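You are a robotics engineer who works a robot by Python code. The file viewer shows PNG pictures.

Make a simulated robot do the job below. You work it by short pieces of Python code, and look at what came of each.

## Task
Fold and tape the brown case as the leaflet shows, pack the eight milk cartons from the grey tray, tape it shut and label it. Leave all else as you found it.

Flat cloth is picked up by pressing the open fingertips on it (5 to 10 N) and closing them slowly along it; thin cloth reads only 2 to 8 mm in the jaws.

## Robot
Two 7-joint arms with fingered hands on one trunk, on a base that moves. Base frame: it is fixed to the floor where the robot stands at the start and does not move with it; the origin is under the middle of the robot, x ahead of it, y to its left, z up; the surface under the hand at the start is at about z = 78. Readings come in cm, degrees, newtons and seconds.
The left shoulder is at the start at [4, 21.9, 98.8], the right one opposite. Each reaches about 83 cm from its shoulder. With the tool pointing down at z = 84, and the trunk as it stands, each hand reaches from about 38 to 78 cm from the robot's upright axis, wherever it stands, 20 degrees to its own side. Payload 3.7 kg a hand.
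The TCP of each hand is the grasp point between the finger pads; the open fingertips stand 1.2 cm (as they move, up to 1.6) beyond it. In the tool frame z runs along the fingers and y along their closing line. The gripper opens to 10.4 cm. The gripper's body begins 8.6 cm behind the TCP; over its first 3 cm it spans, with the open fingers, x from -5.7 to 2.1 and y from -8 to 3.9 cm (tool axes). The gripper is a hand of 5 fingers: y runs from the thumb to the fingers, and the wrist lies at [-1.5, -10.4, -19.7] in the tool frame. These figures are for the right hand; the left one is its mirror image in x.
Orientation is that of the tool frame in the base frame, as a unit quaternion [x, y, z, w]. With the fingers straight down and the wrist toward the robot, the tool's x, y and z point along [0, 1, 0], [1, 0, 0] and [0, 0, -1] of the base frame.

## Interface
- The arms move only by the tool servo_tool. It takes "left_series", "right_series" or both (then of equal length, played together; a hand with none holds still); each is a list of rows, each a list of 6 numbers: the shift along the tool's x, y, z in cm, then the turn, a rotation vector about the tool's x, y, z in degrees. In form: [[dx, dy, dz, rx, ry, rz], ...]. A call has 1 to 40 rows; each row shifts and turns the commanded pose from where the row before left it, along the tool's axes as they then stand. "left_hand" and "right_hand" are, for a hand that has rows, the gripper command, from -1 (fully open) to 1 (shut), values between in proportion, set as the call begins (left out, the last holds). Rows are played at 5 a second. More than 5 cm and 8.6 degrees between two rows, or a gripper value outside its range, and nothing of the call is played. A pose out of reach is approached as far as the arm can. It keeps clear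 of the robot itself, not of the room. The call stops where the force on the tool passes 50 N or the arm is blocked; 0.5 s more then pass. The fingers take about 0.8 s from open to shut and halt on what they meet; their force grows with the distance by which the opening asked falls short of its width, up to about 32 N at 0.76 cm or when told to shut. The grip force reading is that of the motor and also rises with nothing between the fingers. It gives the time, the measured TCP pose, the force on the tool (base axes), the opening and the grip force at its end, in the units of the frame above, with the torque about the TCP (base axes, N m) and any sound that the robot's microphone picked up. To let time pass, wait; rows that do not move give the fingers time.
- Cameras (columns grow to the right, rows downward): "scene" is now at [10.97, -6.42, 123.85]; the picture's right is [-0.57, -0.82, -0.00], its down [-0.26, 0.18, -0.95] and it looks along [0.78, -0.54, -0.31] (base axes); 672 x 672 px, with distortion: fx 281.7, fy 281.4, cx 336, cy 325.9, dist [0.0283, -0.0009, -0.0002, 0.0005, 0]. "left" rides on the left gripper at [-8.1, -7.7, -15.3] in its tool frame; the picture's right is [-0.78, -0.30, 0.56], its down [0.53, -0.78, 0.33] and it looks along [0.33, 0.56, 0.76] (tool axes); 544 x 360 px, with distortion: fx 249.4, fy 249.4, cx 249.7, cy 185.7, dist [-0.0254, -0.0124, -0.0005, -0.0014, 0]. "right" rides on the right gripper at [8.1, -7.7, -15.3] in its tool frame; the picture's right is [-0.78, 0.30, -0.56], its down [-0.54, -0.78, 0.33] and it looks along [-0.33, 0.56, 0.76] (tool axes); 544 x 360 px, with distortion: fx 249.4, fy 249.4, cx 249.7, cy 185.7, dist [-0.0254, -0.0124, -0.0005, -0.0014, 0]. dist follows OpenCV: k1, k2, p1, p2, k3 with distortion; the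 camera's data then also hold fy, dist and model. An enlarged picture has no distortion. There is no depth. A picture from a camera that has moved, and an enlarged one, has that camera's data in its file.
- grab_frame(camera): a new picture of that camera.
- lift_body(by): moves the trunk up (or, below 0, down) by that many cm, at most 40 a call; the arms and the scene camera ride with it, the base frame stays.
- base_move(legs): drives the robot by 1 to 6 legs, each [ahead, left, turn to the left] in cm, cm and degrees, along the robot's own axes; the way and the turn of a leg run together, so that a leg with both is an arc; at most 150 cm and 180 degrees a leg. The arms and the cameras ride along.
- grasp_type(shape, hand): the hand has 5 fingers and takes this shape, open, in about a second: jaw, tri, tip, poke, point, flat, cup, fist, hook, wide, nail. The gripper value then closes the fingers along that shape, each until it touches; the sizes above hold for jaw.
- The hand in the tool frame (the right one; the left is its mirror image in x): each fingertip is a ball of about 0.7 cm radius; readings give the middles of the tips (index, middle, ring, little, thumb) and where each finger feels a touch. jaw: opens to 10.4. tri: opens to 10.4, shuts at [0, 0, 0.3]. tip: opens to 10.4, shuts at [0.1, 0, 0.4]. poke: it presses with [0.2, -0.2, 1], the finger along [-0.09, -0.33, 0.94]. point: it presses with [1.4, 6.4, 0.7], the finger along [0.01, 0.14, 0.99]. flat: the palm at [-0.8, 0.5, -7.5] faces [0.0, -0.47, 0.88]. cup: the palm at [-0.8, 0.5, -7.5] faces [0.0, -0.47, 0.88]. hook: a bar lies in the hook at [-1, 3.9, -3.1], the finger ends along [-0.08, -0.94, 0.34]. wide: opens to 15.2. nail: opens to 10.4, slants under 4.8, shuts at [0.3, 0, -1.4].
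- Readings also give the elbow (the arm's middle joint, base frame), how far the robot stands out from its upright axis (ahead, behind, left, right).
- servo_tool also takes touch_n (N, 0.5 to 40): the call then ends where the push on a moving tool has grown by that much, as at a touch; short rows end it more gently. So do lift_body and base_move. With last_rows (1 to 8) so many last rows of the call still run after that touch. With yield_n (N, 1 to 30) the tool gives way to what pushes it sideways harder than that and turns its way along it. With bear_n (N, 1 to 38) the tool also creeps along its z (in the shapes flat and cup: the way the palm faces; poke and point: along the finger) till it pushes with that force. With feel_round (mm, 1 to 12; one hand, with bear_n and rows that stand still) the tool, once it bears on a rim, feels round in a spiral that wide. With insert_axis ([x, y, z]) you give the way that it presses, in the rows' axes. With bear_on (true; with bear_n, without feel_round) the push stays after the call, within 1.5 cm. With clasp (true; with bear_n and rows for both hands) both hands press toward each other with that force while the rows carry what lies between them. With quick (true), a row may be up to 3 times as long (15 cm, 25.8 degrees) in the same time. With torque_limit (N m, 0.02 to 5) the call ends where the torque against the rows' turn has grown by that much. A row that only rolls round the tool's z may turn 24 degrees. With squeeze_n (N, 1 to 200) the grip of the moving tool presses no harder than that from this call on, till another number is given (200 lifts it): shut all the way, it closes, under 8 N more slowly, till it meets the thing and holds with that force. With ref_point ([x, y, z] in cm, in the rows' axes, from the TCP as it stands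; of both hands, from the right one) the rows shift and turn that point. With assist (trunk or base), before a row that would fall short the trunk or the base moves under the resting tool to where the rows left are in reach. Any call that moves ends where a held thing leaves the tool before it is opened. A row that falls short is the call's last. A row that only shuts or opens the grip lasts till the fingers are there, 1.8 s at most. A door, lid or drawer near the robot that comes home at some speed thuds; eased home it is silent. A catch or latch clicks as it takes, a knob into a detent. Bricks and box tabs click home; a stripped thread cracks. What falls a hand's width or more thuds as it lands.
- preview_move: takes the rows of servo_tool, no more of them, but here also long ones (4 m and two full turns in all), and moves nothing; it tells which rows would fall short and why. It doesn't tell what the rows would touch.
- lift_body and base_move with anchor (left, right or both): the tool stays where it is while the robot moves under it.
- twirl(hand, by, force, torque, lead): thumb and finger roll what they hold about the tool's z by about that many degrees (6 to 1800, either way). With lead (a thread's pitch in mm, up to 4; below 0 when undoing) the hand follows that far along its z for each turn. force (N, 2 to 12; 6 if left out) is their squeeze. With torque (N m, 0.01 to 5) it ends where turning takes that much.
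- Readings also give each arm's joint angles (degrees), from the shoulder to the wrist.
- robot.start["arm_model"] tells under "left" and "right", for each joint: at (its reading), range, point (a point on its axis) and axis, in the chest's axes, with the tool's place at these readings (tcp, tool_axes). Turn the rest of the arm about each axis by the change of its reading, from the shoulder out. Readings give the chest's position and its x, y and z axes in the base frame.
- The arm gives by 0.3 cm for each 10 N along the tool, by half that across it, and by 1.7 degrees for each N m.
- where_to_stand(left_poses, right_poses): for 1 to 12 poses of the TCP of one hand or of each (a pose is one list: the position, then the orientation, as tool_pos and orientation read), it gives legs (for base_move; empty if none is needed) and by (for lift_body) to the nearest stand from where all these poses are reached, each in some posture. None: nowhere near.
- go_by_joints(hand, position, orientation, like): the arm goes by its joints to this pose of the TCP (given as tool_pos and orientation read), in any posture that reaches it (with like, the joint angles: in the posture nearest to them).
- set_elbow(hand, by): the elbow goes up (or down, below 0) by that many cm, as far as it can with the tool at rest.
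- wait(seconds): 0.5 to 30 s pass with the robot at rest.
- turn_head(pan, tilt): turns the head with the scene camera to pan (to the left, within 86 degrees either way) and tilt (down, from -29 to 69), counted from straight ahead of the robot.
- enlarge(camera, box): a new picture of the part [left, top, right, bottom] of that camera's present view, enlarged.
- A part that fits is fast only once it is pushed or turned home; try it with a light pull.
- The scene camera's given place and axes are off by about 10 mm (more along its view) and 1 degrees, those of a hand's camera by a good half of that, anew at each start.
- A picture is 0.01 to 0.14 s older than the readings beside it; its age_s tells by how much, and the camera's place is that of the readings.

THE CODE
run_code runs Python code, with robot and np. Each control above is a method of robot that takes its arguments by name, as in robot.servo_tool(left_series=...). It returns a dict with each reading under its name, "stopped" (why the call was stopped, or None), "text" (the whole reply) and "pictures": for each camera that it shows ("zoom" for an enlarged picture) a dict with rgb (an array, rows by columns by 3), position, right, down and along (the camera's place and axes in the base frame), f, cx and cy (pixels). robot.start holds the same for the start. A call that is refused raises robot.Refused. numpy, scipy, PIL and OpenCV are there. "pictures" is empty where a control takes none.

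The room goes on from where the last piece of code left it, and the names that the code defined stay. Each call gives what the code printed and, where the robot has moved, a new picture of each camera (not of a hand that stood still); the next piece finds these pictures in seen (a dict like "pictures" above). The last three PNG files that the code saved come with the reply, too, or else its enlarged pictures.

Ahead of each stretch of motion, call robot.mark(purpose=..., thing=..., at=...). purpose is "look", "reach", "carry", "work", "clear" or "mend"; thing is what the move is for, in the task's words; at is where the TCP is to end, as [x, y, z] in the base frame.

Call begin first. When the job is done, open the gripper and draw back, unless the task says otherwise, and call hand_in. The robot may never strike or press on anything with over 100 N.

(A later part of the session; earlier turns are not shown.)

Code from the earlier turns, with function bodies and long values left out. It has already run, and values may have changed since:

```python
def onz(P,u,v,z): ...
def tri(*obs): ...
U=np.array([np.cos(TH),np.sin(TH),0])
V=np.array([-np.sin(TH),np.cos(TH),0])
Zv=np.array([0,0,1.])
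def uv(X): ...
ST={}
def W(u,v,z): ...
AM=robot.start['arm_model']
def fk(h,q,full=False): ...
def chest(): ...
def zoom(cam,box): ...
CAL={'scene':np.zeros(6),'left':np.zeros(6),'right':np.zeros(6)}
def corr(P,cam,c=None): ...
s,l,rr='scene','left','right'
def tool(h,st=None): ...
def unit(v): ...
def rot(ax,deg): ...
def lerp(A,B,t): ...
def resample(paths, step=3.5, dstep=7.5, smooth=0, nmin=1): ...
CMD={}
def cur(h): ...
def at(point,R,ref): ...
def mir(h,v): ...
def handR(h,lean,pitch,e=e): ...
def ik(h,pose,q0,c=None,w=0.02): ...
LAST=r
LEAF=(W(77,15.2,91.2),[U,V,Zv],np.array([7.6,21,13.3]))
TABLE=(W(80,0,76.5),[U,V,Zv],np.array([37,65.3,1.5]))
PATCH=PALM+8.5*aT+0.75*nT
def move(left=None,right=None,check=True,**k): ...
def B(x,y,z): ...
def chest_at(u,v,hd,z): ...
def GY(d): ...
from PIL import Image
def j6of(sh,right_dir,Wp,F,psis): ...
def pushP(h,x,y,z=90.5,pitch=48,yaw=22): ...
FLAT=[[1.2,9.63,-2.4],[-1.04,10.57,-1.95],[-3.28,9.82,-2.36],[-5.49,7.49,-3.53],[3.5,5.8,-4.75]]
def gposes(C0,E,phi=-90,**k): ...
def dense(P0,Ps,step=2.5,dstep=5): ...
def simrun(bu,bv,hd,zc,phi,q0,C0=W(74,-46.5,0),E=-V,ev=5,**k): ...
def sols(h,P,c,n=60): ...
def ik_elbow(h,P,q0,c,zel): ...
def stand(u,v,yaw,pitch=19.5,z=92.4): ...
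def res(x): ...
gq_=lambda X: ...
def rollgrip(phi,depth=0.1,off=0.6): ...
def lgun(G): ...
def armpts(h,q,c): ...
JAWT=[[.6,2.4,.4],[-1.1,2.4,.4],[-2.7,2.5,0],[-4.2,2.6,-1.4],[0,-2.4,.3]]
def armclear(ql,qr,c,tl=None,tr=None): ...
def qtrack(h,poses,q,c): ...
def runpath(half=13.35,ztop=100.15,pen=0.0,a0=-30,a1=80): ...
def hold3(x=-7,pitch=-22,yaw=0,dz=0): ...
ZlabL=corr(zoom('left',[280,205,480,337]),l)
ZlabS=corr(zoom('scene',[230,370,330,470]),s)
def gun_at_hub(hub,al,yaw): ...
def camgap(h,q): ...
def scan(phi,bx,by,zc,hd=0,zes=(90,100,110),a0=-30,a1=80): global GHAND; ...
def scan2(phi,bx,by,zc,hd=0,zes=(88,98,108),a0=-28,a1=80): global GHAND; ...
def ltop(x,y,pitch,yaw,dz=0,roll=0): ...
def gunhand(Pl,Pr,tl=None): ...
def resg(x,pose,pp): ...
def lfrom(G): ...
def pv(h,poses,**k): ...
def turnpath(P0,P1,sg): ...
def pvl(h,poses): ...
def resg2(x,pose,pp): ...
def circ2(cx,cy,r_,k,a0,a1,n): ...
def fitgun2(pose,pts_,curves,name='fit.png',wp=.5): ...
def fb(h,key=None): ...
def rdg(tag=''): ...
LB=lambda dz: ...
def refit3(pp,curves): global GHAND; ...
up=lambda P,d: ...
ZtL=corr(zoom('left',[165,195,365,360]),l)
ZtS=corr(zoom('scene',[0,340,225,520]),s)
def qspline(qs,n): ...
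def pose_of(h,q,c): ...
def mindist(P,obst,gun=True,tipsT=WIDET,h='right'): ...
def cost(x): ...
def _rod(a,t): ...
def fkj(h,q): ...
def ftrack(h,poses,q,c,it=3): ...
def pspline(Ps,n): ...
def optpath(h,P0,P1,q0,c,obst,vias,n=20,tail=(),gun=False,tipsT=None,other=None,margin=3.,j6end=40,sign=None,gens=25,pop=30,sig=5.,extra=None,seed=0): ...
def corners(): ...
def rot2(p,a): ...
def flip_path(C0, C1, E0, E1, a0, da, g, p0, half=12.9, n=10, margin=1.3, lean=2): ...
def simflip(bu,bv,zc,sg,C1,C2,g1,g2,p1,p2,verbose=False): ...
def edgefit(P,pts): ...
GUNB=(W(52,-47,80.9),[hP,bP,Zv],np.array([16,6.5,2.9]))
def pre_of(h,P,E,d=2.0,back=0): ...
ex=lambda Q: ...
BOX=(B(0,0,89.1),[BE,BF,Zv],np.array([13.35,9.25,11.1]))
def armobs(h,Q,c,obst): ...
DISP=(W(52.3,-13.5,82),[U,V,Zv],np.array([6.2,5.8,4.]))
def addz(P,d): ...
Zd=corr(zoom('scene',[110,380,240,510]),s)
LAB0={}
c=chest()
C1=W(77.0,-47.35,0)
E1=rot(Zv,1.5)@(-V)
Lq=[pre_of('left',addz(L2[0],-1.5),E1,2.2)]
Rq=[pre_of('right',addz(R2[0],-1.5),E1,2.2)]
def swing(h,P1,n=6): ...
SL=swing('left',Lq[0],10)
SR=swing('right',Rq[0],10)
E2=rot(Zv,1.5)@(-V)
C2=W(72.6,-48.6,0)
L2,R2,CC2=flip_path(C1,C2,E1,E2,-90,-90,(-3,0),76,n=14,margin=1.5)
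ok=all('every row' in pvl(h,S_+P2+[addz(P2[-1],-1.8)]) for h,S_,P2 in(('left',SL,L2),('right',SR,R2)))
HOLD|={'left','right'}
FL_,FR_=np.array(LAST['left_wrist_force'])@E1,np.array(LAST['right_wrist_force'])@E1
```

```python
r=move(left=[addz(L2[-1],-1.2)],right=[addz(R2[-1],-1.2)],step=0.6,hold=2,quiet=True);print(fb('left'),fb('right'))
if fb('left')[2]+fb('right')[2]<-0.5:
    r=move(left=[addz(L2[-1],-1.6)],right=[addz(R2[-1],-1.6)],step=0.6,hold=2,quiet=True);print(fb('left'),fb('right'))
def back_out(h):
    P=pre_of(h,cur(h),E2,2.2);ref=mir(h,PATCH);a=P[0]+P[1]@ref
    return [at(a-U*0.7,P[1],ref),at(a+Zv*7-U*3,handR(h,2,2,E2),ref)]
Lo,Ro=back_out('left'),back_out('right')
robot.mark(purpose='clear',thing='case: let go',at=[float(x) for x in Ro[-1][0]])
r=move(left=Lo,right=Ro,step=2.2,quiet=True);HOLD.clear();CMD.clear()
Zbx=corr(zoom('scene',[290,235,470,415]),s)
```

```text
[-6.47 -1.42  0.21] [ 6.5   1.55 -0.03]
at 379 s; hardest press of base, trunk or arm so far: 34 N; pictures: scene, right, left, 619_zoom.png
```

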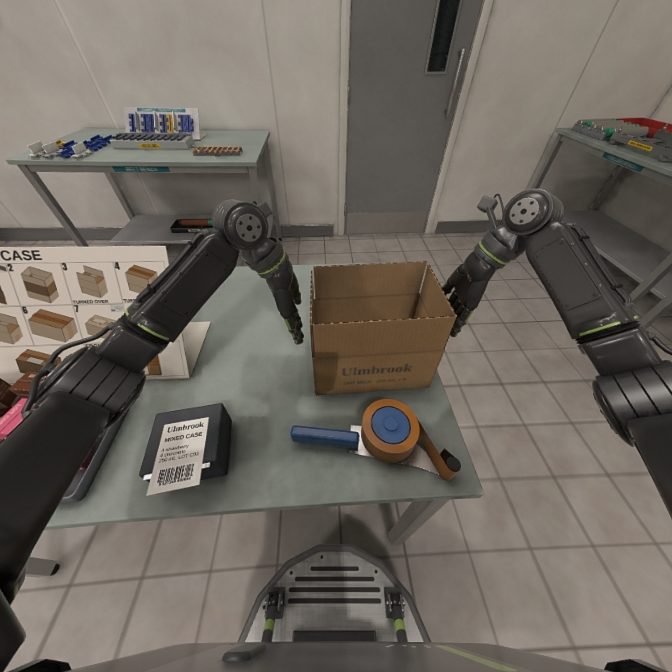

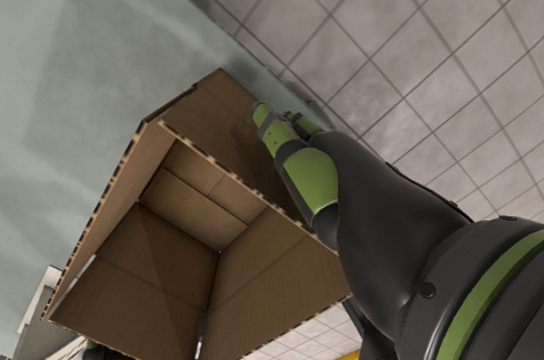

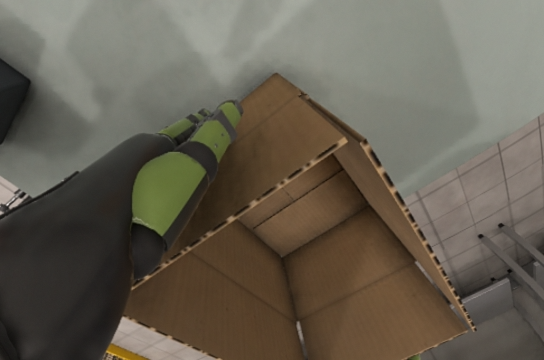

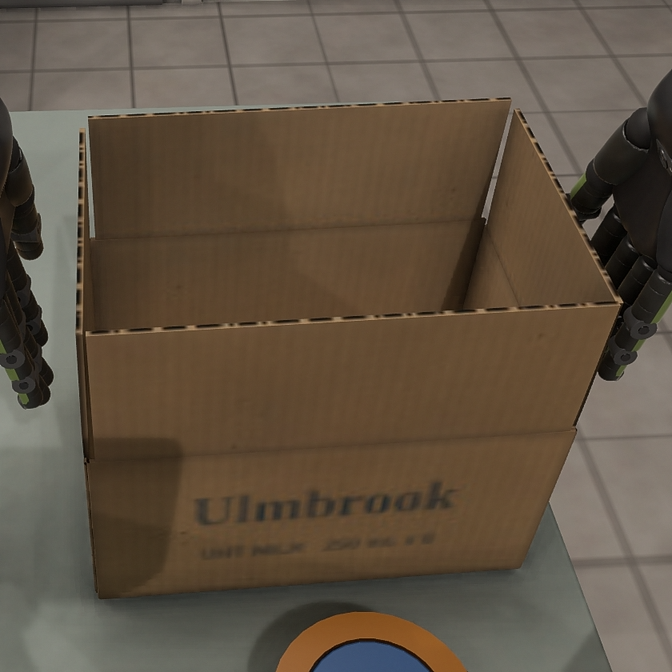

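```python
for nm,(u,v,z) in dict(bl=(99,598,78.2),br=(521,568,78.2),wl=(87,462,90.9),wr=(577,429,90.9),nl=(86,333,99.9),nr=(616,303,99.9),fl=(89,117,99.9),fr=(510,99,99.9),sfl=(82,129,99.6),sfr=(516,111,99.6),snl=(80,334,99.6),snr=(622,301,99.6)).items(): print(nm,uv(onz(Zbx,u,v,z)))
a=Image.fromarray(ZtL['rgb']).resize((1632,1080),Image.LANCZOS);a.save('a.png')
b=Image.fromarray(ZtS['rgb']).resize((1344,1344),Image.LANCZOS);b.save('b.png')
```

```text
bl [ 63.56 -35.85  78.2 ]
br [ 64.66 -62.2   78.2 ]
wl [ 64.19 -35.78  90.9 ]
wr [ 65.45 -62.38  90.9 ]
nl [ 64.87 -36.2   99.9 ]
nr [ 65.99 -61.92  99.9 ]
fl [ 82.74 -36.09  99.9 ]
fr [ 83.8  -61.47  99.9 ]
sfl [ 81.96 -35.68  99.6 ]
sfr [ 82.96 -61.68  99.6 ]
snl [ 65.11 -35.89  99.6 ]
snr [ 66.42 -62.46  99.6 ]
at 379 s; hardest press of base, trunk or arm so far: 34 N; pictures: a.png, b.png
```

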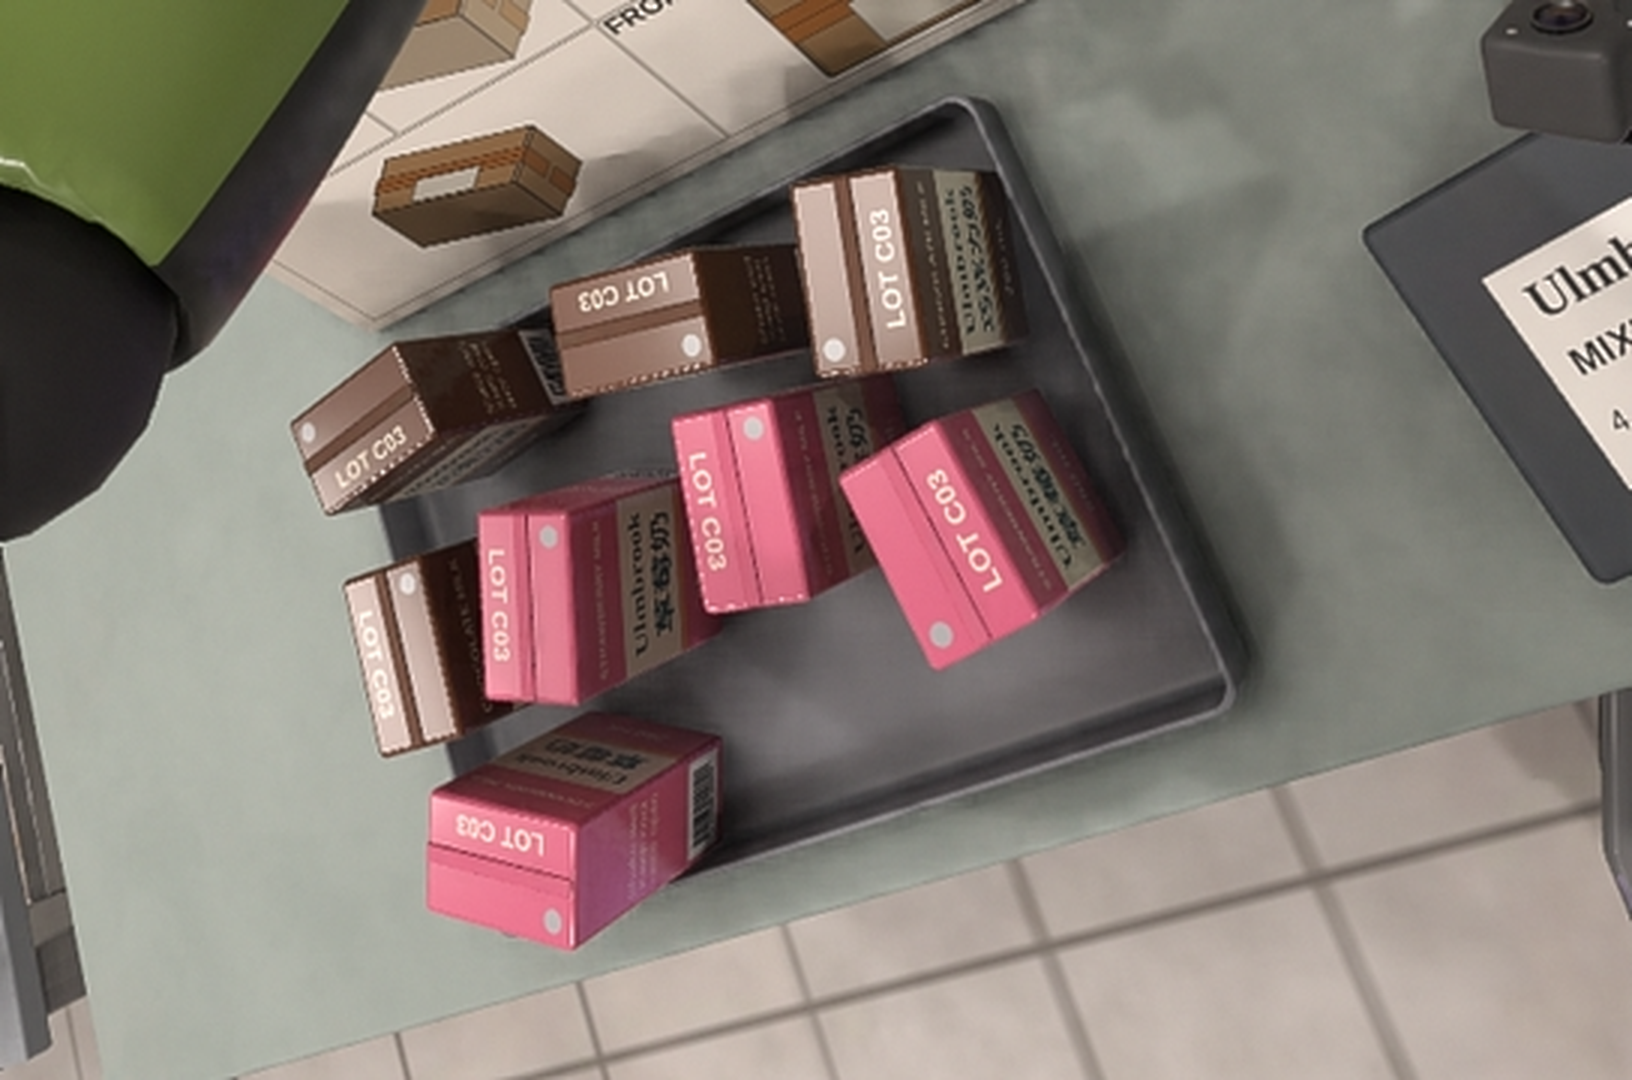

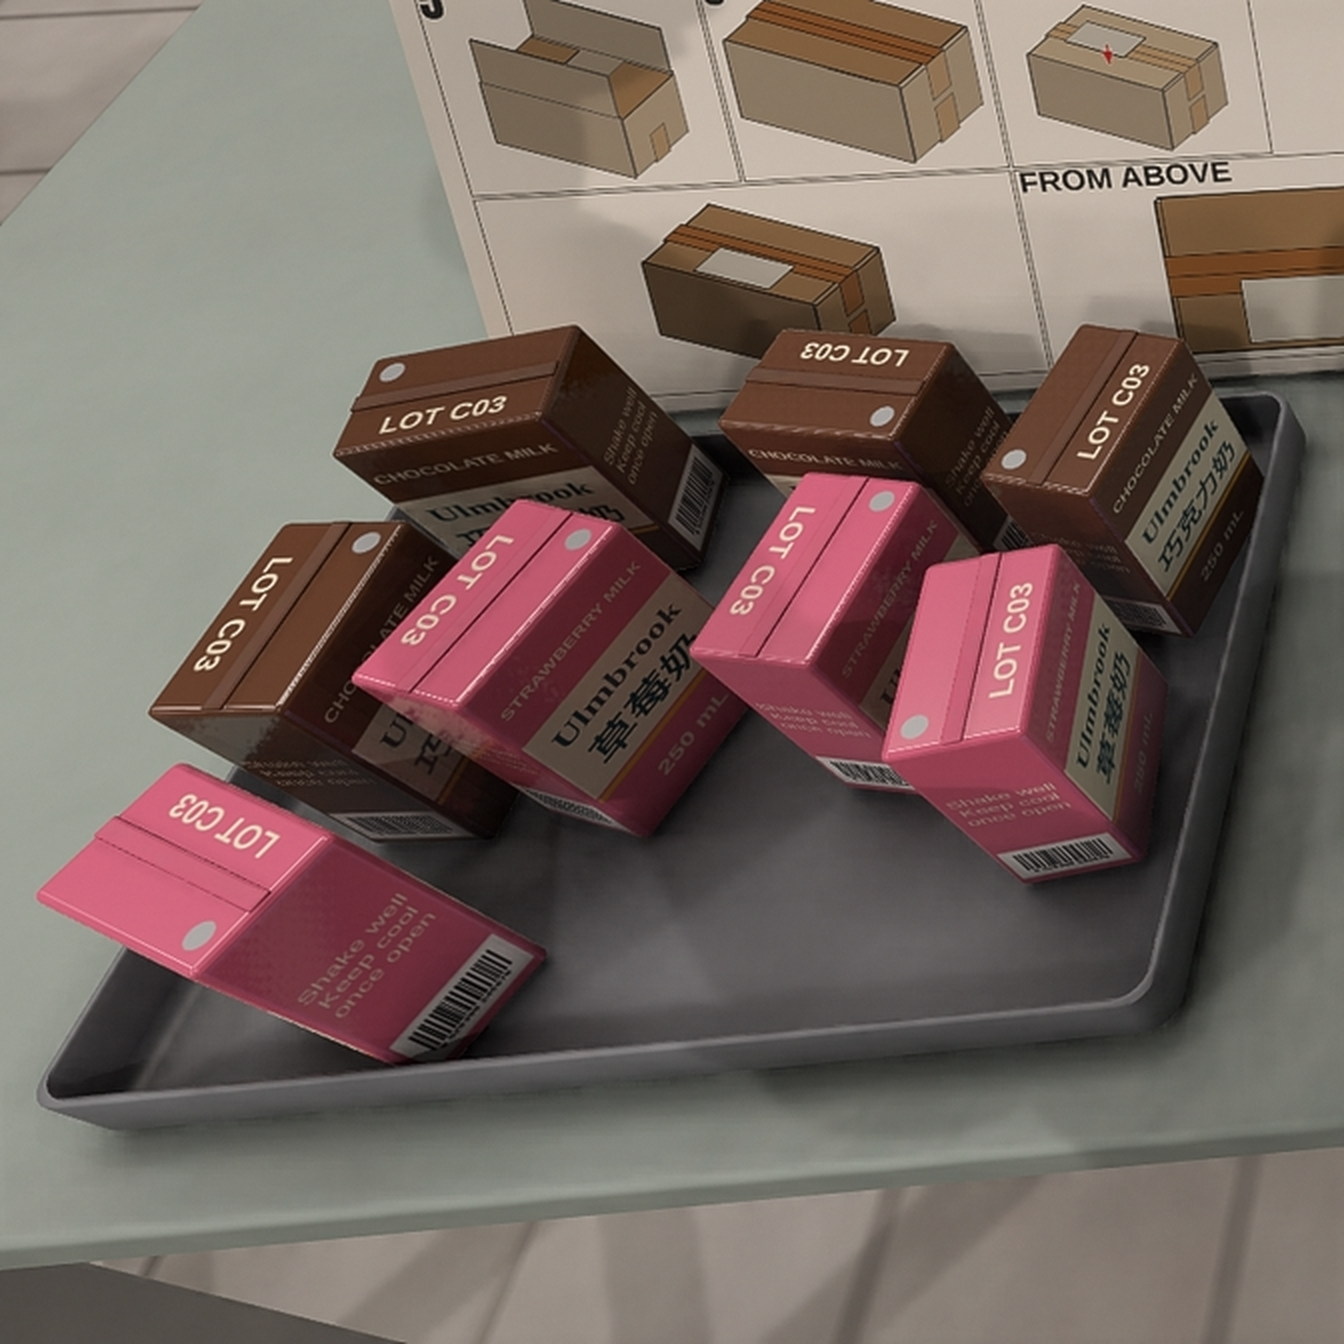

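```python
CA=dict(A=([(292,428),(392,342),(434,437),(332,515)],[(378,360),(576,326),(546,410),(335,455)]),
B=([(550,288),(693,251),(716,364),(568,398)],[(782,331),(948,340),(893,443),(720,424)]),
C=([(791,182),(895,167),(924,368),(816,377)],[(1083,325),(1180,338),(1088,498),(985,478)]),
D=([(671,418),(775,397),(811,600),(705,613)],[(806,474),(921,481),(812,667),(692,650)]),
E=([(840,473),(938,419),(1040,610),(938,669)],[(930,563),(1060,546),(1024,737),(886,758)]),
F=([(478,511),(573,512),(579,703),(486,700)],[(518,500),(620,521),(452,708),(353,682)]),
G=([(344,580),(421,555),(459,740),(383,757)],[(283,523),(405,523),(277,713),(150,712)]),
H=([(430,795),(578,820),(576,948),(427,908)],[(186,764),(333,836),(196,976),(37,897)]))
CT={}
for k_,(pa,pb) in CA.items():
    T_=[tri((ZtL,(a[0]+.5)/3-.5,(a[1]+.5)/3-.5),(ZtS,(b[0]+.5)/2-.5,(b[1]+.5)/2-.5)) for a,b in zip(pa,pb)];X=np.array([t[0] for t in T_])
    d1=(X[1]-X[0]+X[2]-X[3])/2;d2=(X[3]-X[0]+X[2]-X[1])/2
    if np.linalg.norm(d1)>np.linalg.norm(d2): d1,d2=d2,d1
    n1=uv(d1);n2=uv(d2);a1=np.degrees(np.arctan2(n1[1],n1[0]));a2=np.degrees(np.arctan2(n2[1],n2[0]))
    ya=(a1+90)%180-90;yb=(a2+180)%180-90;yb=ya+((yb-ya+90)%180-90)
    CT[k_]=(X.mean(0),0.35*ya+0.65*yb)
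    print(k_,uv(X.mean(0)),'narrow %.2f wide %.2f'%(np.linalg.norm(d1),np.linalg.norm(d2)),'narrow dir',round(ya),round(yb),'z',X[:,2].round(1),'res',np.max([t[1] for t in T_]))
for nm,a,b in(('E bottom',(1122,551),(1142,862)),('H bottom',(723,735),(545,955)),('tray nr rim',(1235,700),(1152,1003)),('tray fr rim',(968,98),(1283,397))):
    X,e_=tri((ZtL,a[0]/3,a[1]/3),(ZtS,b[0]/2,b[1]/2));print(nm,uv(X),e_)
```

```text
A [62.56 28.29 89.75] narrow 3.85 wide 5.87 narrow dir 14 12 z [89.9 89.4 90.1 89.6] res 0.25
B [62.01 16.03 89.57] narrow 3.72 wide 5.98 narrow dir -10 -9 z [89.5 89.9 89.3 89.6] res 0.21
C [60.61  7.55 89.49] narrow 3.80 wide 6.12 narrow dir 74 77 z [89.2 89.7 89.6 89.5] res 0.27
D [55.34 14.24 89.6 ] narrow 3.92 wide 6.08 narrow dir 80 81 z [89.4 89.7 89.6 89.7] res 0.25
E [52.36  8.27 89.44] narrow 3.63 wide 6.08 narrow dir -82 -82 z [89.6 89.4 89.1 89.7] res 0.2
F [54.79 23.4  89.6 ] narrow 4.03 wide 6.11 narrow dir 73 72 z [89.4 89.9 89.6 89.5] res 0.25
G [54.73 29.4  89.57] narrow 3.70 wide 6.13 narrow dir 86 89 z [89.5 89.4 89.7 89.7] res 0.24
H [47.35 27.54 89.5 ] narrow 3.79 wide 5.91 narrow dir -24 -23 z [89.7 89.3 89.5 89.5] res 0.32
E bottom [49.51  6.26 79.32] [0.29 0.29]
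H bottom [47.82 24.08 79.46] [0.15 0.15]
tray nr rim [44.55  3.95 81.38] [0.36 0.36]
tray fr rim [65.46  4.24 82.1 ] [0.11 0.11]
at 379 s; hardest press of base, trunk or arm so far: 34 N; pictures: none, as the robot has not moved
```

```python
ZbL=corr(zoom('left',[110,55,500,360]),l);ZbR=corr(zoom('right',[20,55,380,360]),rr)
Image.fromarray(ZbL['rgb']).resize((1088,720),Image.LANCZOS).save('a.png');Image.fromarray(ZbR['rgb']).resize((1088,720),Image.LANCZOS).save('b.png')
```

```text
at 379 s; hardest press of base, trunk or arm so far: 34 N; pictures: a.png, b.png
```

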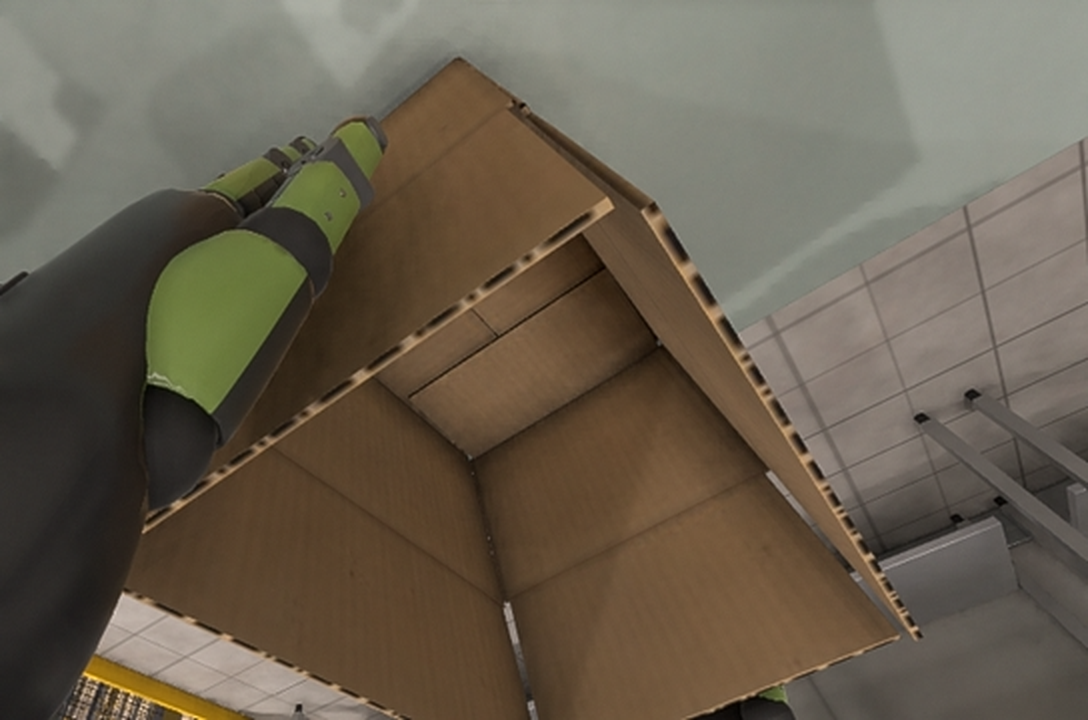

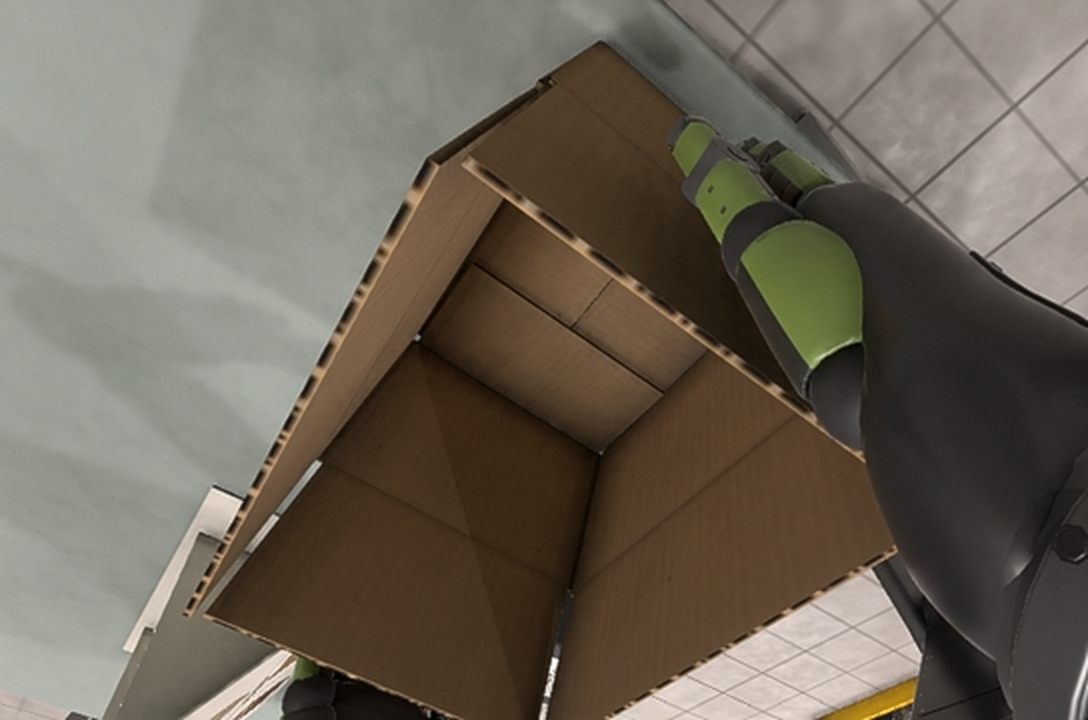

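```python
hl=lambda a:((a[0]+.5)/2-.5,(a[1]+.5)/2-.5)
for nm,obs in dict(far_flap_L=[(ZbL,*hl((648,209))),(ZbR,*hl((187,615))),(Zbx,89,117)],far_flap_R=[(ZbL,*hl((918,638))),(ZbR,*hl((432,162))),(Zbx,510,99)],
   left_flap_far=[(ZbL,*hl((609,203))),(ZbR,*hl((207,616))),(Zbx,82,129)],right_flap_far=[(ZbL,*hl((897,637))),(ZbR,*hl((468,161))),(Zbx,516,111)],
   wall_far_L=[(ZbL,*hl((520,105))),(ZbR,*hl((320,461))),(Zbx,92,238)],wall_far_R=[(ZbL,*hl((768,472))),(ZbR,*hl((545,82))),(Zbx,484,219)]).items():
    X,e_=tri(*obs);print(nm,uv(X),e_)
print('bottom far L',uv(onz(ZbL,*hl((460,58)),78.3)),'bottom far R',uv(onz(ZbR,*hl((602,41)),78.3)))
print('inner floor R near/far',uv(onz(ZbL,*hl((472,459)),78.9)),uv(onz(ZbL,*hl((660,345)),78.9)),'L',uv(onz(ZbR,*hl((600,454)),78.9)),uv(onz(ZbR,*hl((417,339)),78.9)))
print('wall top near R,L',uv(onz(ZbL,*hl((507,603)),90.7)),uv(onz(ZbR,*hl((569,591)),90.7)))
print('short flap edge R',uv(onz(ZbL,*hl((410,398)),79.1)),uv(onz(ZbL,*hl((605,268)),79.1)),'L',uv(onz(ZbR,*hl((664,392)),79.1)),uv(onz(ZbR,*hl((475,263)),79.1)))
```

```text
far_flap_L [ 82.07 -36.04 100.34] [0.08 0.05 0.08]
far_flap_R [ 83.23 -61.18 100.28] [0.13 0.16 0.05]
left_flap_far [ 81.45 -35.62  99.96] [0.1  0.08 0.08]
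right_flap_far [ 82.64 -61.51  99.86] [0.13 0.16 0.04]
wall_far_L [ 81.68 -35.71  91.3 ] [0.23 0.23 0.21]
wall_far_R [ 82.85 -61.54  91.2 ] [0.28 0.18 0.12]
bottom far L [ 81.57 -35.61  78.3 ] bottom far R [ 82.74 -61.66  78.3 ]
inner floor R near/far [ 64.48 -62.19  78.9 ] [ 82.22 -61.36  78.9 ] L [ 63.17 -35.32  78.9 ] [ 81.08 -35.8   78.9 ]
wall top near R,L [ 64.24 -63.25  90.7 ] [ 62.98 -34.24  90.7 ]
short flap edge R [ 64.73 -53.04  79.1 ] [ 81.9  -52.42  79.1 ] L [ 63.72 -44.66  79.1 ] [ 81.03 -44.77  79.1 ]
at 379 s; hardest press of base, trunk or arm so far: 34 N; pictures: none, as the robot has not moved
```

```python
BC=W(72.9,-48.65,0);BE=unit(0.045*U-0.999*V);BF=np.cross(Zv,BE)
CW,CN,CH=6.2,4.0,10.5
import itertools
def rectdist(p,k_):
    C,ya=CT[k_];c2=uv(C)[:2];a=np.radians(ya);n=np.array([np.cos(a),np.sin(a)]);w_=np.array([-n[1],n[0]]);d=np.abs([(p-c2)@n,(p-c2)@w_])-[CN/2,CW/2]
    return np.linalg.norm(np.maximum(d,0))+min(d.max(),0)
def gripclear(k_,yaw,wide,others,off):
    c2=uv(CT[k_][0])[:2];a=np.radians(yaw);ty=np.array([np.cos(a),np.sin(a)]);tx=np.array([-ty[1],ty[0]]);w_=(CW if wide else CN)/2+0.6
    D=[(x,w_+0.7+dy,r_) for x in(-.6,1.1,2.7) for dy,r_ in((0,.75),(.45,.9))]+[(4.2,y,.7) for y in(w_+.6,2.5,1.)]+[(0,-w_-.7,.75),(0,-w_-1.05,.9)]
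    return min([9]+[rectdist(c2+tx*(x-off)+ty*y,o)-r_ for x,y,r_ in D for o in others])
def yaws(k_,wide):
    y=CT[k_][1]+(90 if wide else 0);return [z for z in(y-360,y-180,y,y+180) if -35<=z<=125]
from functools import lru_cache
@lru_cache(None)
def bestgrip(k_,wide,others): return max([(gripclear(k_,y,wide,others,1.0 if wide else 1.3),y) for y in yaws(k_,wide)]+[(-9,0)])
pink=set('DEFH');res=[]
for perm in itertools.permutations('ABCDEFGH'):
    sc=[];ok=True
    for i,k_ in enumerate(perm):
        g=bestgrip(k_,i<6,tuple(sorted(perm[i+1:])))
        if g[0]<0.1: ok=False;break
        sc.append(g)
    if ok: res.append((min(g[0] for g in sc),len(pink&set(perm[6:])),''.join(perm),[(round(g[0],1),round(g[1])) for g in sc]))
res.sort(key=lambda x:-x[0]);print(len(res))
for x in res[:6]: print(x)
for x in [x for x in res if x[1]==1][:8]: print(x)
```

```text
0
at 379 s; hardest press of base, trunk or arm so far: 34 N; pictures: none, as the robot has not moved
```

```python
for k_ in CT:
    for wide in(True,False):
        for y in yaws(k_,wide):
            print(k_,'wide' if wide else 'narrow',round(y),{o:round(gripclear(k_,y,wide,[o],1.0 if wide else 1.3),1) for o in CT if o!=k_ and gripclear(k_,y,wide,[o],1.0 if wide else 1.3)<0.8})
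```

```text
A wide 103 {'G': np.float64(0.1)}
A narrow 13 {}
B wide 81 {}
B narrow -9 {'D': np.float64(-1.3)}
C wide -14 {'E': np.float64(-0.7)}
C narrow 76 {'B': np.float64(0.7), 'D': np.float64(-0.1)}
D wide -10 {'B': np.float64(-1.5)}
D narrow 80 {'E': np.float64(-0.1)}
E wide 8 {'C': np.float64(-0.9), 'D': np.float64(-0.7)}
E narrow 98 {'D': np.float64(-0.7)}
F wide -18 {'A': np.float64(0.6), 'G': np.float64(0.5)}
F narrow 72 {'G': np.float64(-0.9)}
G wide -2 {'A': np.float64(-0.6), 'H': np.float64(-0.9)}
G narrow 88 {'F': np.float64(-0.4)}
H wide 67 {'G': np.float64(0.1)}
H narrow -23 {'F': np.float64(0.6), 'G': np.float64(-0.6)}
at 379 s; hardest press of base, trunk or arm so far: 34 N; pictures: none, as the robot has not moved
```

```python
def toolR(ydir,tau,roll):
    y=unit(ydir);z=-Zv;x=np.cross(y,z);R=np.array([x,y,z]).T
    R=rot(x,tau)@R
    return rot(y,roll)@R
# check signs: tau>0 leans the wrist toward the finger side; roll>0 lifts the little finger (left hand: +x)
R_=toolR(U,13,0);print('wrist u',uv(R_@np.array([1.5,-10.4,-19.7])));R_=toolR(U,0,6);print('little z',(R_@np.array([4.2,0,0]))[2])
```

```text
wrist u [-5.7   1.5  21.53]
little z 0.4390195457241446
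at 379 s; hardest press of base, trunk or arm so far: 34 N; pictures: none, as the robot has not moved
```

```python
import time
print(ST)
print(BOX,LEAF,DISP,GUNB,TABLE)
print(CAL)
P=robot.grab_frame(camera='scene')
from PIL import Image
Image.fromarray(P['pictures']['scene']['rgb']).save('s.png')
```

```text
{'robot x, y, heading': [-0.09, -42.09, -26.8], 'stopped': None, 'time': 379.1, 'left_tool_pos': [50.12, -66.06, 97.43], 'left_orientation': [0.18, 0.829, -0.522, -0.089], 'left_wrist_force': [-0.1, 0.0, -0.4], 'left_torque': [0.0, -0.01, 0.02], 'left_finger_gap': 0.01, 'left_grip_force': 0.0, 'left_shape': 'flat', 'left_fingertips': [[-1.25, 9.79, -2.64], [1.15, 10.55, -1.84], [3.2, 9.8, -2.42], [5.59, 7.63, -3.65], [-4.07, 5.69, -4.69]], 'left_joint angles': [64.7, 20.2, -45.3, 82.1, 73.9, -95.7, 142.1], 'left_elbow': [42.79, -28.63, 102.75], 'right_tool_pos': [42.73, -83.32, 97.45], 'right_orientation': [0.834, -0.16, 0.121, -0.513], 'right_wrist_force': [0.3, -0.3, -0.9], 'right_torque': [0.04, 0.01, 0.02], 'right_finger_gap': 0.0, 'right_grip_force': 0.1, 'right_shape': 'flat', 'right_fingertips': [[1.11, 9.67, -2.45], [-0.98, 10.6, -1.98], [-3.34, 9.84, -2.39], [-5.42, 7.73, -3.82], [4.07, 5.7, -4.67]], 'right_joint angles': [64.2, 32.5, -36.4, 71.7, 79.3, -104.6, 114.7], 'right_elbow': [8.86, -89.16, 104.12], 'trunk travel left (down, up)': [-38.1, 9.1], 'stands out': [62.6, 35.5, 39.3, 45.6], 'chest position': [0.22, -42.35, 114.4], 'chest axes': [[0.8918, -0.4524, -0.0025], [0.4524, 0.8918, 0.0006], [0.002, -0.0017, 1.0]], 'head pan, tilt': [0.1, 45.0], 'cut short': 'leg 2', "left joints allow a turn about the tool's z of": [110.0, -60.0], "right joints allow a turn about the tool's z of": [40.0, -180.0], 'right_touch': [[1.07, 9.12, -1.89], [-0.96, 10.31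, -1.31], None, None, [2.52, 0.41, -6.55]], 'stopped in row 5 (right hand)': "the force on the tool changed by as much as was asked; the commanded pose now lies on the row's line, as far along as the tool got", 'left_touch': [None, [1.11, 10.45, -1.46], [3.31, 9.5, -1.86], [5.5, 7.23, -2.93], None], 'stopped in row 13 (right hand)': "the force on the tool changed by as much as was asked; the commanded pose now lies on the row's line, as far along as the tool got", 'left_mean force': [2.06, 6.3, 0.21], 'right_mean force': [-1.96, -6.39, -0.03], 'stopped in row 7 (right hand)': "the force on the tool changed by as much as was asked; the commanded pose now lies on the row's line, as far along as the tool got", 'right hand out of reach, approached as far as the arm can': 'row 1', 'stopped in row 6 (right hand)': "the force on the tool changed by as much as was asked; the commanded pose now lies on the row's line, as far along as the tool got", 'heard': 'snap', 'stopped in row 11 (right hand)': 'the held thing left the tool; the commanded pose is now the measured one', 'the left forearm leant on something, up to 34 N': '', 'hardest press of base, trunk or arm so far': '34 N'}
(array([ 48.44, -71.04,  89.1 ]), [array([-0.51, -0.86,  0.  ]), array([ 0.86, -0.51,  0.  ]), array([0., 0., 1.])], array([13.35,  9.25, 11.1 ])) (array([ 76.34, -18.23,  91.2 ]), [array([ 0.91, -0.42,  0.  ]), array([0.42, 0.91, 0.  ]), array([0., 0., 1.])], array([ 7.6, 21. , 13.3])) (array([ 41.93, -34.05,  82.  ]), [array([ 0.91, -0.42,  0.  ]), array([0.42, 0.91, 0.  ]), array([0., 0., 1.])], array([6.2, 5.8, 4. ])) (array([ 27.72, -64.38,  80.9 ]), [array([0.57, 0.82, 0.  ]), array([ 0.82, -0.57,  0.  ]), array([0., 0., 1.])], array([16. ,  6.5,  2.9])) (array([ 72.74, -33.3 ,  76.5 ]), [array([ 0.91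, -0.42,  0.  ]), array([0.42, 0.91, 0.  ]), array([0., 0., 1.])], array([37. , 65.3,  1.5]))
{'scene': array([-0.69,  0.38, -0.11, -0.27, -1.06,  0.14]), 'left': array([ 0.02,  0.11,  0.42,  0.15, -0.06,  0.94]), 'right': array([-0.18,  0.16,  0.55, -0.17,  0.49, -0.99])}
at 379 s; hardest press of base, trunk or arm so far: 34 N; pictures: s.png
```

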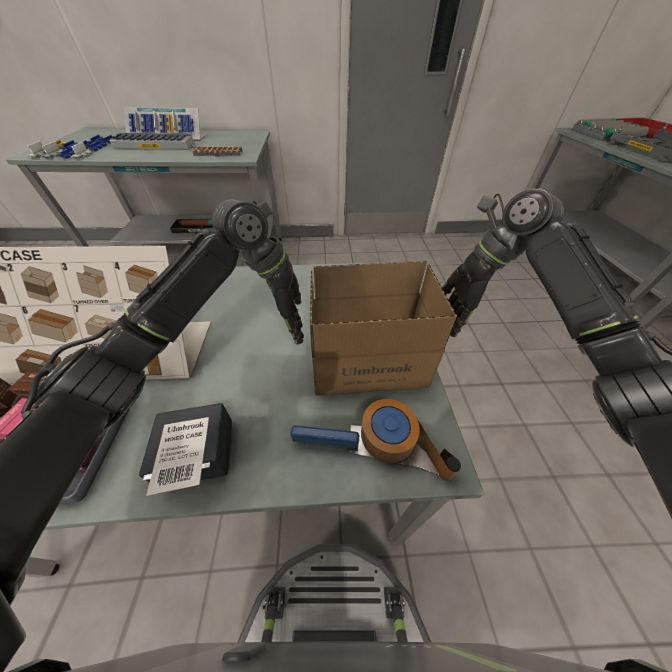

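```python
print(AM['left']['rg'],AM['right']['rg'])
print({k:(uv(v[0]),v[1]) for k,v in CT.items()},CW,CN,CH)
print(JAWT,FLAT)
```

```text
[[ -66.  170.]
 [ -23.  147.]
 [-147.  147.]
 [   2.  144.]
 [-164.  164.]
 [-115.  115.]
 [-172.  172.]] [[ -66.  170.]
 [ -23.  147.]
 [-147.  147.]
 [   2.  144.]
 [-164.  164.]
 [-115.  115.]
 [-172.  172.]]
{'A': (array([62.56, 28.29, 89.75]), np.float64(12.738229832717384)), 'B': (array([62.01, 16.03, 89.57]), np.float64(-9.457635854917942)), 'C': (array([60.61,  7.55, 89.49]), np.float64(75.73312113621452)), 'D': (array([55.34, 14.24, 89.6 ]), np.float64(80.36073644577498)), 'E': (array([52.36,  8.27, 89.44]), np.float64(-82.18313617077757)), 'F': (array([54.79, 23.4 , 89.6 ]), np.float64(72.10964104785047)), 'G': (array([54.73, 29.4 , 89.57]), np.float64(88.12474797996074)), 'H': (array([47.35, 27.54, 89.5 ]), np.float64(-23.121944134993615))} 6.2 4.0 10.5
[[0.6, 2.4, 0.4], [-1.1, 2.4, 0.4], [-2.7, 2.5, 0], [-4.2, 2.6, -1.4], [0, -2.4, 0.3]] [[1.2, 9.63, -2.4], [-1.04, 10.57, -1.95], [-3.28, 9.82, -2.36], [-5.49, 7.49, -3.53], [3.5, 5.8, -4.75]]
at 379 s; hardest press of base, trunk or arm so far: 34 N; pictures: none, as the robot has not moved
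```

```python
BOX=(B(0,0,89.2),[BE,BF,Zv],np.array([13.35,9.25,11.15]))
def ydir(deg): a=np.radians(deg);return U*np.cos(a)+V*np.sin(a)
yawE=np.degrees(np.arctan2(BE@V,BE@U));yawF=yawE+90
# carton, pick yaw, wide?, slot x,y, tau, roll, depth, off
JOB=[('B',81,1, 7.0,-5.1,-2,0,1.1,.6),('A',103,1,7.0,-.6,-2,5,1.1,.8),('H',67,1,-7.3,-5.1,13,0,1.5,.5),('G',-2,1,7.0,3.9,-2,5,1.1,.8),
     ('F',-18,1,-7.3,-.6,13,5,1.5,.8),('D',-10,1,-7.3,3.9,13,5,1.5,.8),('E',98,0,0,-3.4,13,0,1.5,1.4),('C',76,0,0,3.3,0,0,1.3,1.4)]
def gpose(top,yaw,tau,roll,depth,off):
    R=toolR(ydir(yaw),tau,roll);xh=np.cross(ydir(yaw),-Zv)
    return (np.array(top)-Zv*depth-xh*off,R)
def pickyaw(j):
    k,y0,wide=j[:3];y=CT[k][1]+(90 if wide else 0);return y0+((y-y0+90)%180-90)
def pickP(j): return gpose(CT[j[0]][0],pickyaw(j),*j[5:])
def placeyaw(j): return yawE if j[2] else yawF
def placeP(j,zt=89.5): return gpose(B(j[3],j[4],zt),placeyaw(j),*j[5:])
def setz(P,z): return (np.r_[P[0][:2],z],P[1])
def transit(Pa,ya,ja,Pb,yb,jb,za,zb,bulge=0,n=6):
    # poses between two hover places; the yaw is interpolated as a number
    out=[]
    for t in np.linspace(0,1,n+1):
        p=Pa[0]*(1-t)+Pb[0]*t+U*bulge*4*t*(1-t)
        z=za+(zb-za)*(np.sin(min(1,t*1.6)*np.pi/2) if zb>za else 1-np.sin(min(1,(1-t)*1.6)*np.pi/2))
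        out.append((np.r_[p[:2],z],toolR(ydir(ya*(1-t)+yb*t),ja[5]*(1-t)+jb[5]*t,ja[6]*(1-t)+jb[6]*t)))
    return out
def carrypath(j,bulge=0):
    a,b=pickP(j),placeP(j)
    return [a]+transit(a,pickyaw(j),j,b,placeyaw(j),j,102,112,bulge)+[b]
def backpath(j,j2,bulge=0):
    a,b=placeP(j),pickP(j2)
    return [a]+transit(a,placeyaw(j),j,b,pickyaw(j2),j2,105,96,bulge)+[b]
def simall(c,q0,bulge=0,verbose=False):
    q=q0;rows=[]
    for i,j in enumerate(JOB):
        for nm,pa in (('carry',carrypath(j,bulge)),)+((('back',backpath(j,JOB[i+1],bulge)),) if i<7 else ()):
            Ps=resample({'left':pa},3.5,7.5,0)['left'];Q,E=ftrack('left',Ps,q,c);dq=np.abs(np.diff(np.r_[[q],Q],axis=0)).max();q=Q[-1]
            rg=AM['left']['rg'];mg=np.minimum(Q-rg[:,0],rg[:,1]-Q).min(0)
            rows.append((E.max(),dq,np.abs(Q[:,5]).min(),mg.min()))
            if verbose: print(j[0],nm,len(Ps),'err',E.max().round(2),'dq',dq.round(),'j6',Q[:,5].min().round(),Q[:,5].max().round(),'margin',mg.round().astype(int),'end',q.round())
    r=np.array(rows);return r[:,0].max().round(2),r[:,1].max().round(),r[:,2].min().round(),r[:,3].min().round()
q_now=np.array(ST['left_joint angles'])
print(uv(chest()[0]+chest()[1]@fk('left',q_now,True)[2][1]))
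for st in [(24,-33,-17,121),(24,-33,-17,123),(24,-33,-5,123),(22,-35,-17,123),(24,-33,-28,123),(24,-33,-17,117)]:
    c=chest_at(*st);q0,er=ik('left',pickP(JOB[0]),[30,40,-20,100,60,-70,0],c)
    print(st,q0.round(),round(er,2),simall(c,q0))
c=chest_at(24,-33,-17,123);q0,er=ik('left',pickP(JOB[0]),[30,40,-20,100,60,-70,0],c);simall(c,q0,verbose=True)
for q,el in sols('left',pickP(JOB[0]),c,40): print(q.round(),el.round())
```

```text
[ 22.61 -16.48 114.42]
(24, -33, -17, 121) [  -5.   18.   46.  120.  -15. -105.   48.] 0.01 (np.float64(42.75), np.float64(63.0), np.float64(9.0), np.float64(0.0))
(24, -33, -17, 123) [  -9.   19.   44.  119.  -13. -103.   53.] 0.01 (np.float64(24.61), np.float64(59.0), np.float64(7.0), np.float64(0.0))
(24, -33, -5, 123) [  -1.   27.   20.  113.  -10. -106.   63.] 0.01 (np.float64(33.63), np.float64(61.0), np.float64(8.0), np.float64(0.0))
(22, -35, -17, 123) [  -9.   25.   42.  113.   -9. -101.   56.] 0.01 (np.float64(71.14), np.float64(313.0), np.float64(8.0), np.float64(0.0))
(24, -33, -28, 123) [-15.  13.  63. 121. -10. -99.  47.] 0.01 (np.float64(61.55), np.float64(293.0), np.float64(0.0), np.float64(0.0))
(24, -33, -17, 117) [   6.   15.   50.  124.  -24. -109.   33.] 0.01 (np.float64(82.43), np.float64(264.0), np.float64(1.0), np.float64(0.0))
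B carry 34 err 12.72 dq 59.0 j6 -115.0 -64.0 margin [ 59   0  88   0  96   0 120] end [ 49.   9. -59.  81.  56. -64. -15.]
B back 33 err 2.58 dq 14.0 j6 -111.0 -68.0 margin [82 29 89  0 93  4 48] end [ 16. 100. -58.  88.  66. -71. 124.]
A carry 36 err 23.5 dq 18.0 j6 -83.0 -10.0 margin [ 0  0 71  1 59 32 50] end [-66. 147.  48.  99.  57. -10.  41.]
A back 32 err 21.37 dq 18.0 j6 -111.0 -14.0 margin [ 0  0 63  0 65  4 98] end [-40.  24.  75. 107.  35. -89.  31.]
H carry 32 err 11.72 dq 9.0 j6 -115.0 -22.0 margin [  0   0  54   0  54   0 124] end [-66. 147.  43. 107.  91. -22.   7.]
H back 28 err 9.07 dq 11.0 j6 -90.0 -27.0 margin [  0   0  63   4  56  25 125] end [-40.  30.  77.  91.  72. -72. -47.]
G carry 36 err 24.58 dq 13.0 j6 -91.0 -7.0 margin [  0   0  55   5  50  24 129] end [-66. 147.  47.  92.  87.  -7.  10.]
G back 31 err 22.64 dq 11.0 j6 -94.0 -12.0 margin [  0   0  69   5  52  21 128] end [-44.  34.  68. 100.  67. -82. -44.]
F carry 31 err 12.2 dq 7.0 j6 -104.0 -22.0 margin [  0   0  60  11  55  11 131] end [-66. 147.  43. 103.  88. -22.   6.]
F back 24 err 9.54 dq 11.0 j6 -95.0 -27.0 margin [  0   0  76   3  59  20 151] end [-46.  29.  60. 120.  58. -80. -19.]
D carry 28 err 13.43 dq 8.0 j6 -101.0 -21.0 margin [  0   0  65   8  52  14 155] end [-66. 147.  42.  95. 104. -21. -12.]
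D back 32 err 10.83 dq 16.0 j6 -115.0 -27.0 margin [ 0  0 83  0 53  0 45] end [ -61.   52.   42.  133.   42. -100.  127.]
E carry 29 err 22.95 dq 49.0 j6 -115.0 -56.0 margin [ 0  0 61  0 58  0 26] end [-66. 147.  53. 108.  64. -56. 123.]
E back 25 err 21.22 dq 9.0 j6 -109.0 -60.0 margin [ 0  0 74  1 82  6 33] end [-64.  80.  32. 129.  37. -93. 133.]
C carry 29 err 24.61 dq 18.0 j6 -115.0 -60.0 margin [ 0  0 67  3 80  0 39] end [-66. 147.  51. 105.  52. -60. 127.]
[ 10.   3.  57. 119. -30. -93.  28.] [ 41. -12.  92.]
[  15.    0.   61.  119.  147.   89. -157.] [ 44. -14.  93.]
[ 36.  -8.  78. 119. -43. -74.   4.] [ 52. -21.  98.]
[ 145.  133. -146.  119.   16. -101.   92.] [ 31.  13. 105.]
[ 64.  -8. 101. 119. -48. -52. -20.] [ 61. -24. 109.]
[-43.  55.  34. 119.  23. -98. 101.] [ 32.  15. 109.]
[ 68.  -7. 104. 119. 132.  50. 157.] [ 61. -24. 111.]
[ 68.  -7. 104. 119. 132.  50. 157.] [ 62. -24. 111.]
[ 68.  -7. 104. 119. 132.  50. 157.] [ 62. -24. 111.]
[ 68.  -7. 104. 119. 132.  50. 157.] [ 62. -24. 111.]
[ -52.   62.   35.  119. -152.   94.  -70.] [ 33.  17. 113.]
[  83.  104. -116.  119. -141.   82.  -52.] [ 38.  18. 123.]
[  71.  103. -107.  119. -139.   80.  -49.] [ 39.  18. 124.]
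[  65.  102. -102.  119.   41.  -79.  132.] [ 39.  18. 125.]
[  63.  102. -100.  119. -139.   78.  -48.] [ 39.  18. 125.]
[ 59. 102. -97. 119.  42. -78. 133.] [ 39.  18. 125.]
[  58.  102.  -96.  119. -138.   78.  -47.] [ 40.  18. 125.]
[ 96.   7. 127. 119. 149.  26. 113.] [ 66. -17. 125.]
[ 56. 102. -95. 119.  42. -77. 133.] [ 40.  18. 125.]
[ 97.   7. 127. 119. 149.  26. 113.] [ 66. -17. 125.]
[ 48. 102. -88. 119.  42. -76. 135.] [ 40.  18. 126.]
[  44.  102.  -84.  119. -137.   76.  -45.] [ 40.  18. 127.]
[ 35. 102. -77. 119.  43. -74. 137.] [ 41.  17. 127.]
[ 29. 103. -72. 119.  44. -73. 138.] [ 41.  17. 128.]
[  9. 105. -56. 119.  45. -69. 142.] [ 43.  16. 130.]
[-13. 111. -41. 119.  47. -62. 150.] [ 47.  14. 133.]
[ -21.  115.  -38.  119. -132.   58.  -26.] [ 48.  13. 134.]
[ -21.  115.  -38.  119. -132.   58.  -26.] [ 48.  13. 134.]
[ -23.  116.  -37.  119. -132.   57.  -25.] [ 49.  13. 134.]
[-26. 118. -36. 119.  48. -55. 157.] [ 50.  12. 135.]
[-26. 118. -36. 119.  48. -55. 157.] [ 50.  12. 135.]
[ 120.   29.  141.  119. -151.   25.   30.] [ 62.  -5. 135.]
[ -55.  145.  -36.  119.   38.  -30. -165.] [ 61.  -1. 136.]
[ -43.  132.  -33.  119. -133.   42.   -6.] [ 56.   6. 137.]
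at 379 s; hardest press of base, trunk or arm so far: 34 N; pictures: none, as the robot has not moved
```

```python
def simall2(c,q0,bulge,sub=(0,1,2,3,6),step=7,dstep=15):
    q=q0;rg=AM['left']['rg'];cost=0;info=[]
    for n_,i in enumerate(sub):
        j=JOB[i]
        pas=[carrypath(j,bulge)]+([backpath(j,JOB[sub[n_+1]],bulge)] if n_<len(sub)-1 else [])
        for pa in pas:
            Ps=[]
            for a,b in zip(pa[:-1],pa[1:]):
                m=2 if np.linalg.norm(a[0]-b[0])<16 else 3
                Ps+=[lerp(a,b,(k+1)/m) for k in range(m)]
            Q,E=ftrack('left',Ps,q,c,2);dq=np.diff(np.r_[[q],Q],axis=0);q=Q[-1]
            mg=np.minimum(Q-rg[:,0],rg[:,1]-Q)
            cost+=(np.minimum(E,5)**2).sum()*5+(np.maximum(0,14-mg)**2).sum()*.02+(np.maximum(0,35-np.abs(Q[:,5]))**2).sum()*.05+(dq**2).sum()*.002+(np.maximum(0,18-Q[:,3])**2).sum()*.05+(np.maximum(0,Q[:,1]-80)**2).sum()*.02
            info.append((E.max(),mg.min()))
    return cost,np.array(info)
t0=time.time();res=[]
for u in(13,17,21):
  for v,hd in((-42,0),(-38,-10),(-34,-20),(-40,-20),(-44,10)):
    for z in(119,123):
      for bulge in(4,9):
        c=chest_at(u,v,hd,z);q0,er=ik('left',pickP(JOB[0]),[30,40,-20,80,60,-70,90],c)
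        if er>.1: continue
        cs,inf=simall2(c,q0,bulge);res.append((round(cs),u,v,hd,z,bulge,inf[:,0].max().round(1),inf[:,1].min().round(),q0.round()))
res.sort(key=lambda x:x[0])
for r_ in res[:14]: print(r_)
print(time.time()-t0)
```

```text
(136, 21, -44, 10, 123, 9, np.float64(1.8), np.float64(2.0), array([ 37.,  54., -37.,  81.,  23., -87.,  84.]))
(147, 21, -44, 10, 119, 9, np.float64(0.6), np.float64(1.0), array([ 40.,  56., -36.,  84.,  25., -91.,  82.]))
(163, 21, -44, 10, 123, 4, np.float64(1.8), np.float64(2.0), array([ 37.,  54., -37.,  81.,  23., -87.,  84.]))
(173, 21, -44, 10, 119, 4, np.float64(1.1), np.float64(1.0), array([ 40.,  56., -36.,  84.,  25., -91.,  82.]))
(481, 17, -44, 10, 119, 9, np.float64(5.2), np.float64(0.0), array([ 48.,  49., -40.,  74.,  22., -90.,  80.]))
(646, 17, -44, 10, 123, 9, np.float64(8.6), np.float64(0.0), array([ 45.,  47., -41.,  70.,  21., -85.,  82.]))
(739, 17, -44, 10, 119, 4, np.float64(9.2), np.float64(0.0), array([ 48.,  49., -40.,  74.,  22., -90.,  80.]))
(958, 17, -44, 10, 123, 4, np.float64(37.8), np.float64(0.0), array([ 45.,  47., -41.,  70.,  21., -85.,  82.]))
(1021, 13, -42, 0, 123, 9, np.float64(47.5), np.float64(0.0), array([ 38.,  56., -36.,  73.,  24., -86.,  86.]))
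(1203, 13, -42, 0, 119, 4, np.float64(9.7), np.float64(1.0), array([ 41.,  58., -35.,  76.,  25., -91.,  84.]))
(1235, 13, -42, 0, 123, 4, np.float64(10.1), np.float64(0.0), array([ 38.,  56., -36.,  73.,  24., -86.,  86.]))
(2027, 13, -44, 10, 119, 9, np.float64(43.8), np.float64(0.0), array([ 56.,  43., -44.,  61.,  20., -86.,  77.]))
(2100, 13, -44, 10, 123, 4, np.float64(22.0), np.float64(0.0), array([ 53.,  41., -45.,  57.,  19., -81.,  79.]))
(2100, 13, -44, 10, 123, 9, np.float64(14.6), np.float64(0.0), array([ 53.,  41., -45.,  57.,  19., -81.,  79.]))
25.168059587478638
at 379 s; hardest press of base, trunk or arm so far: 34 N; pictures: none, as the robot has not moved
```

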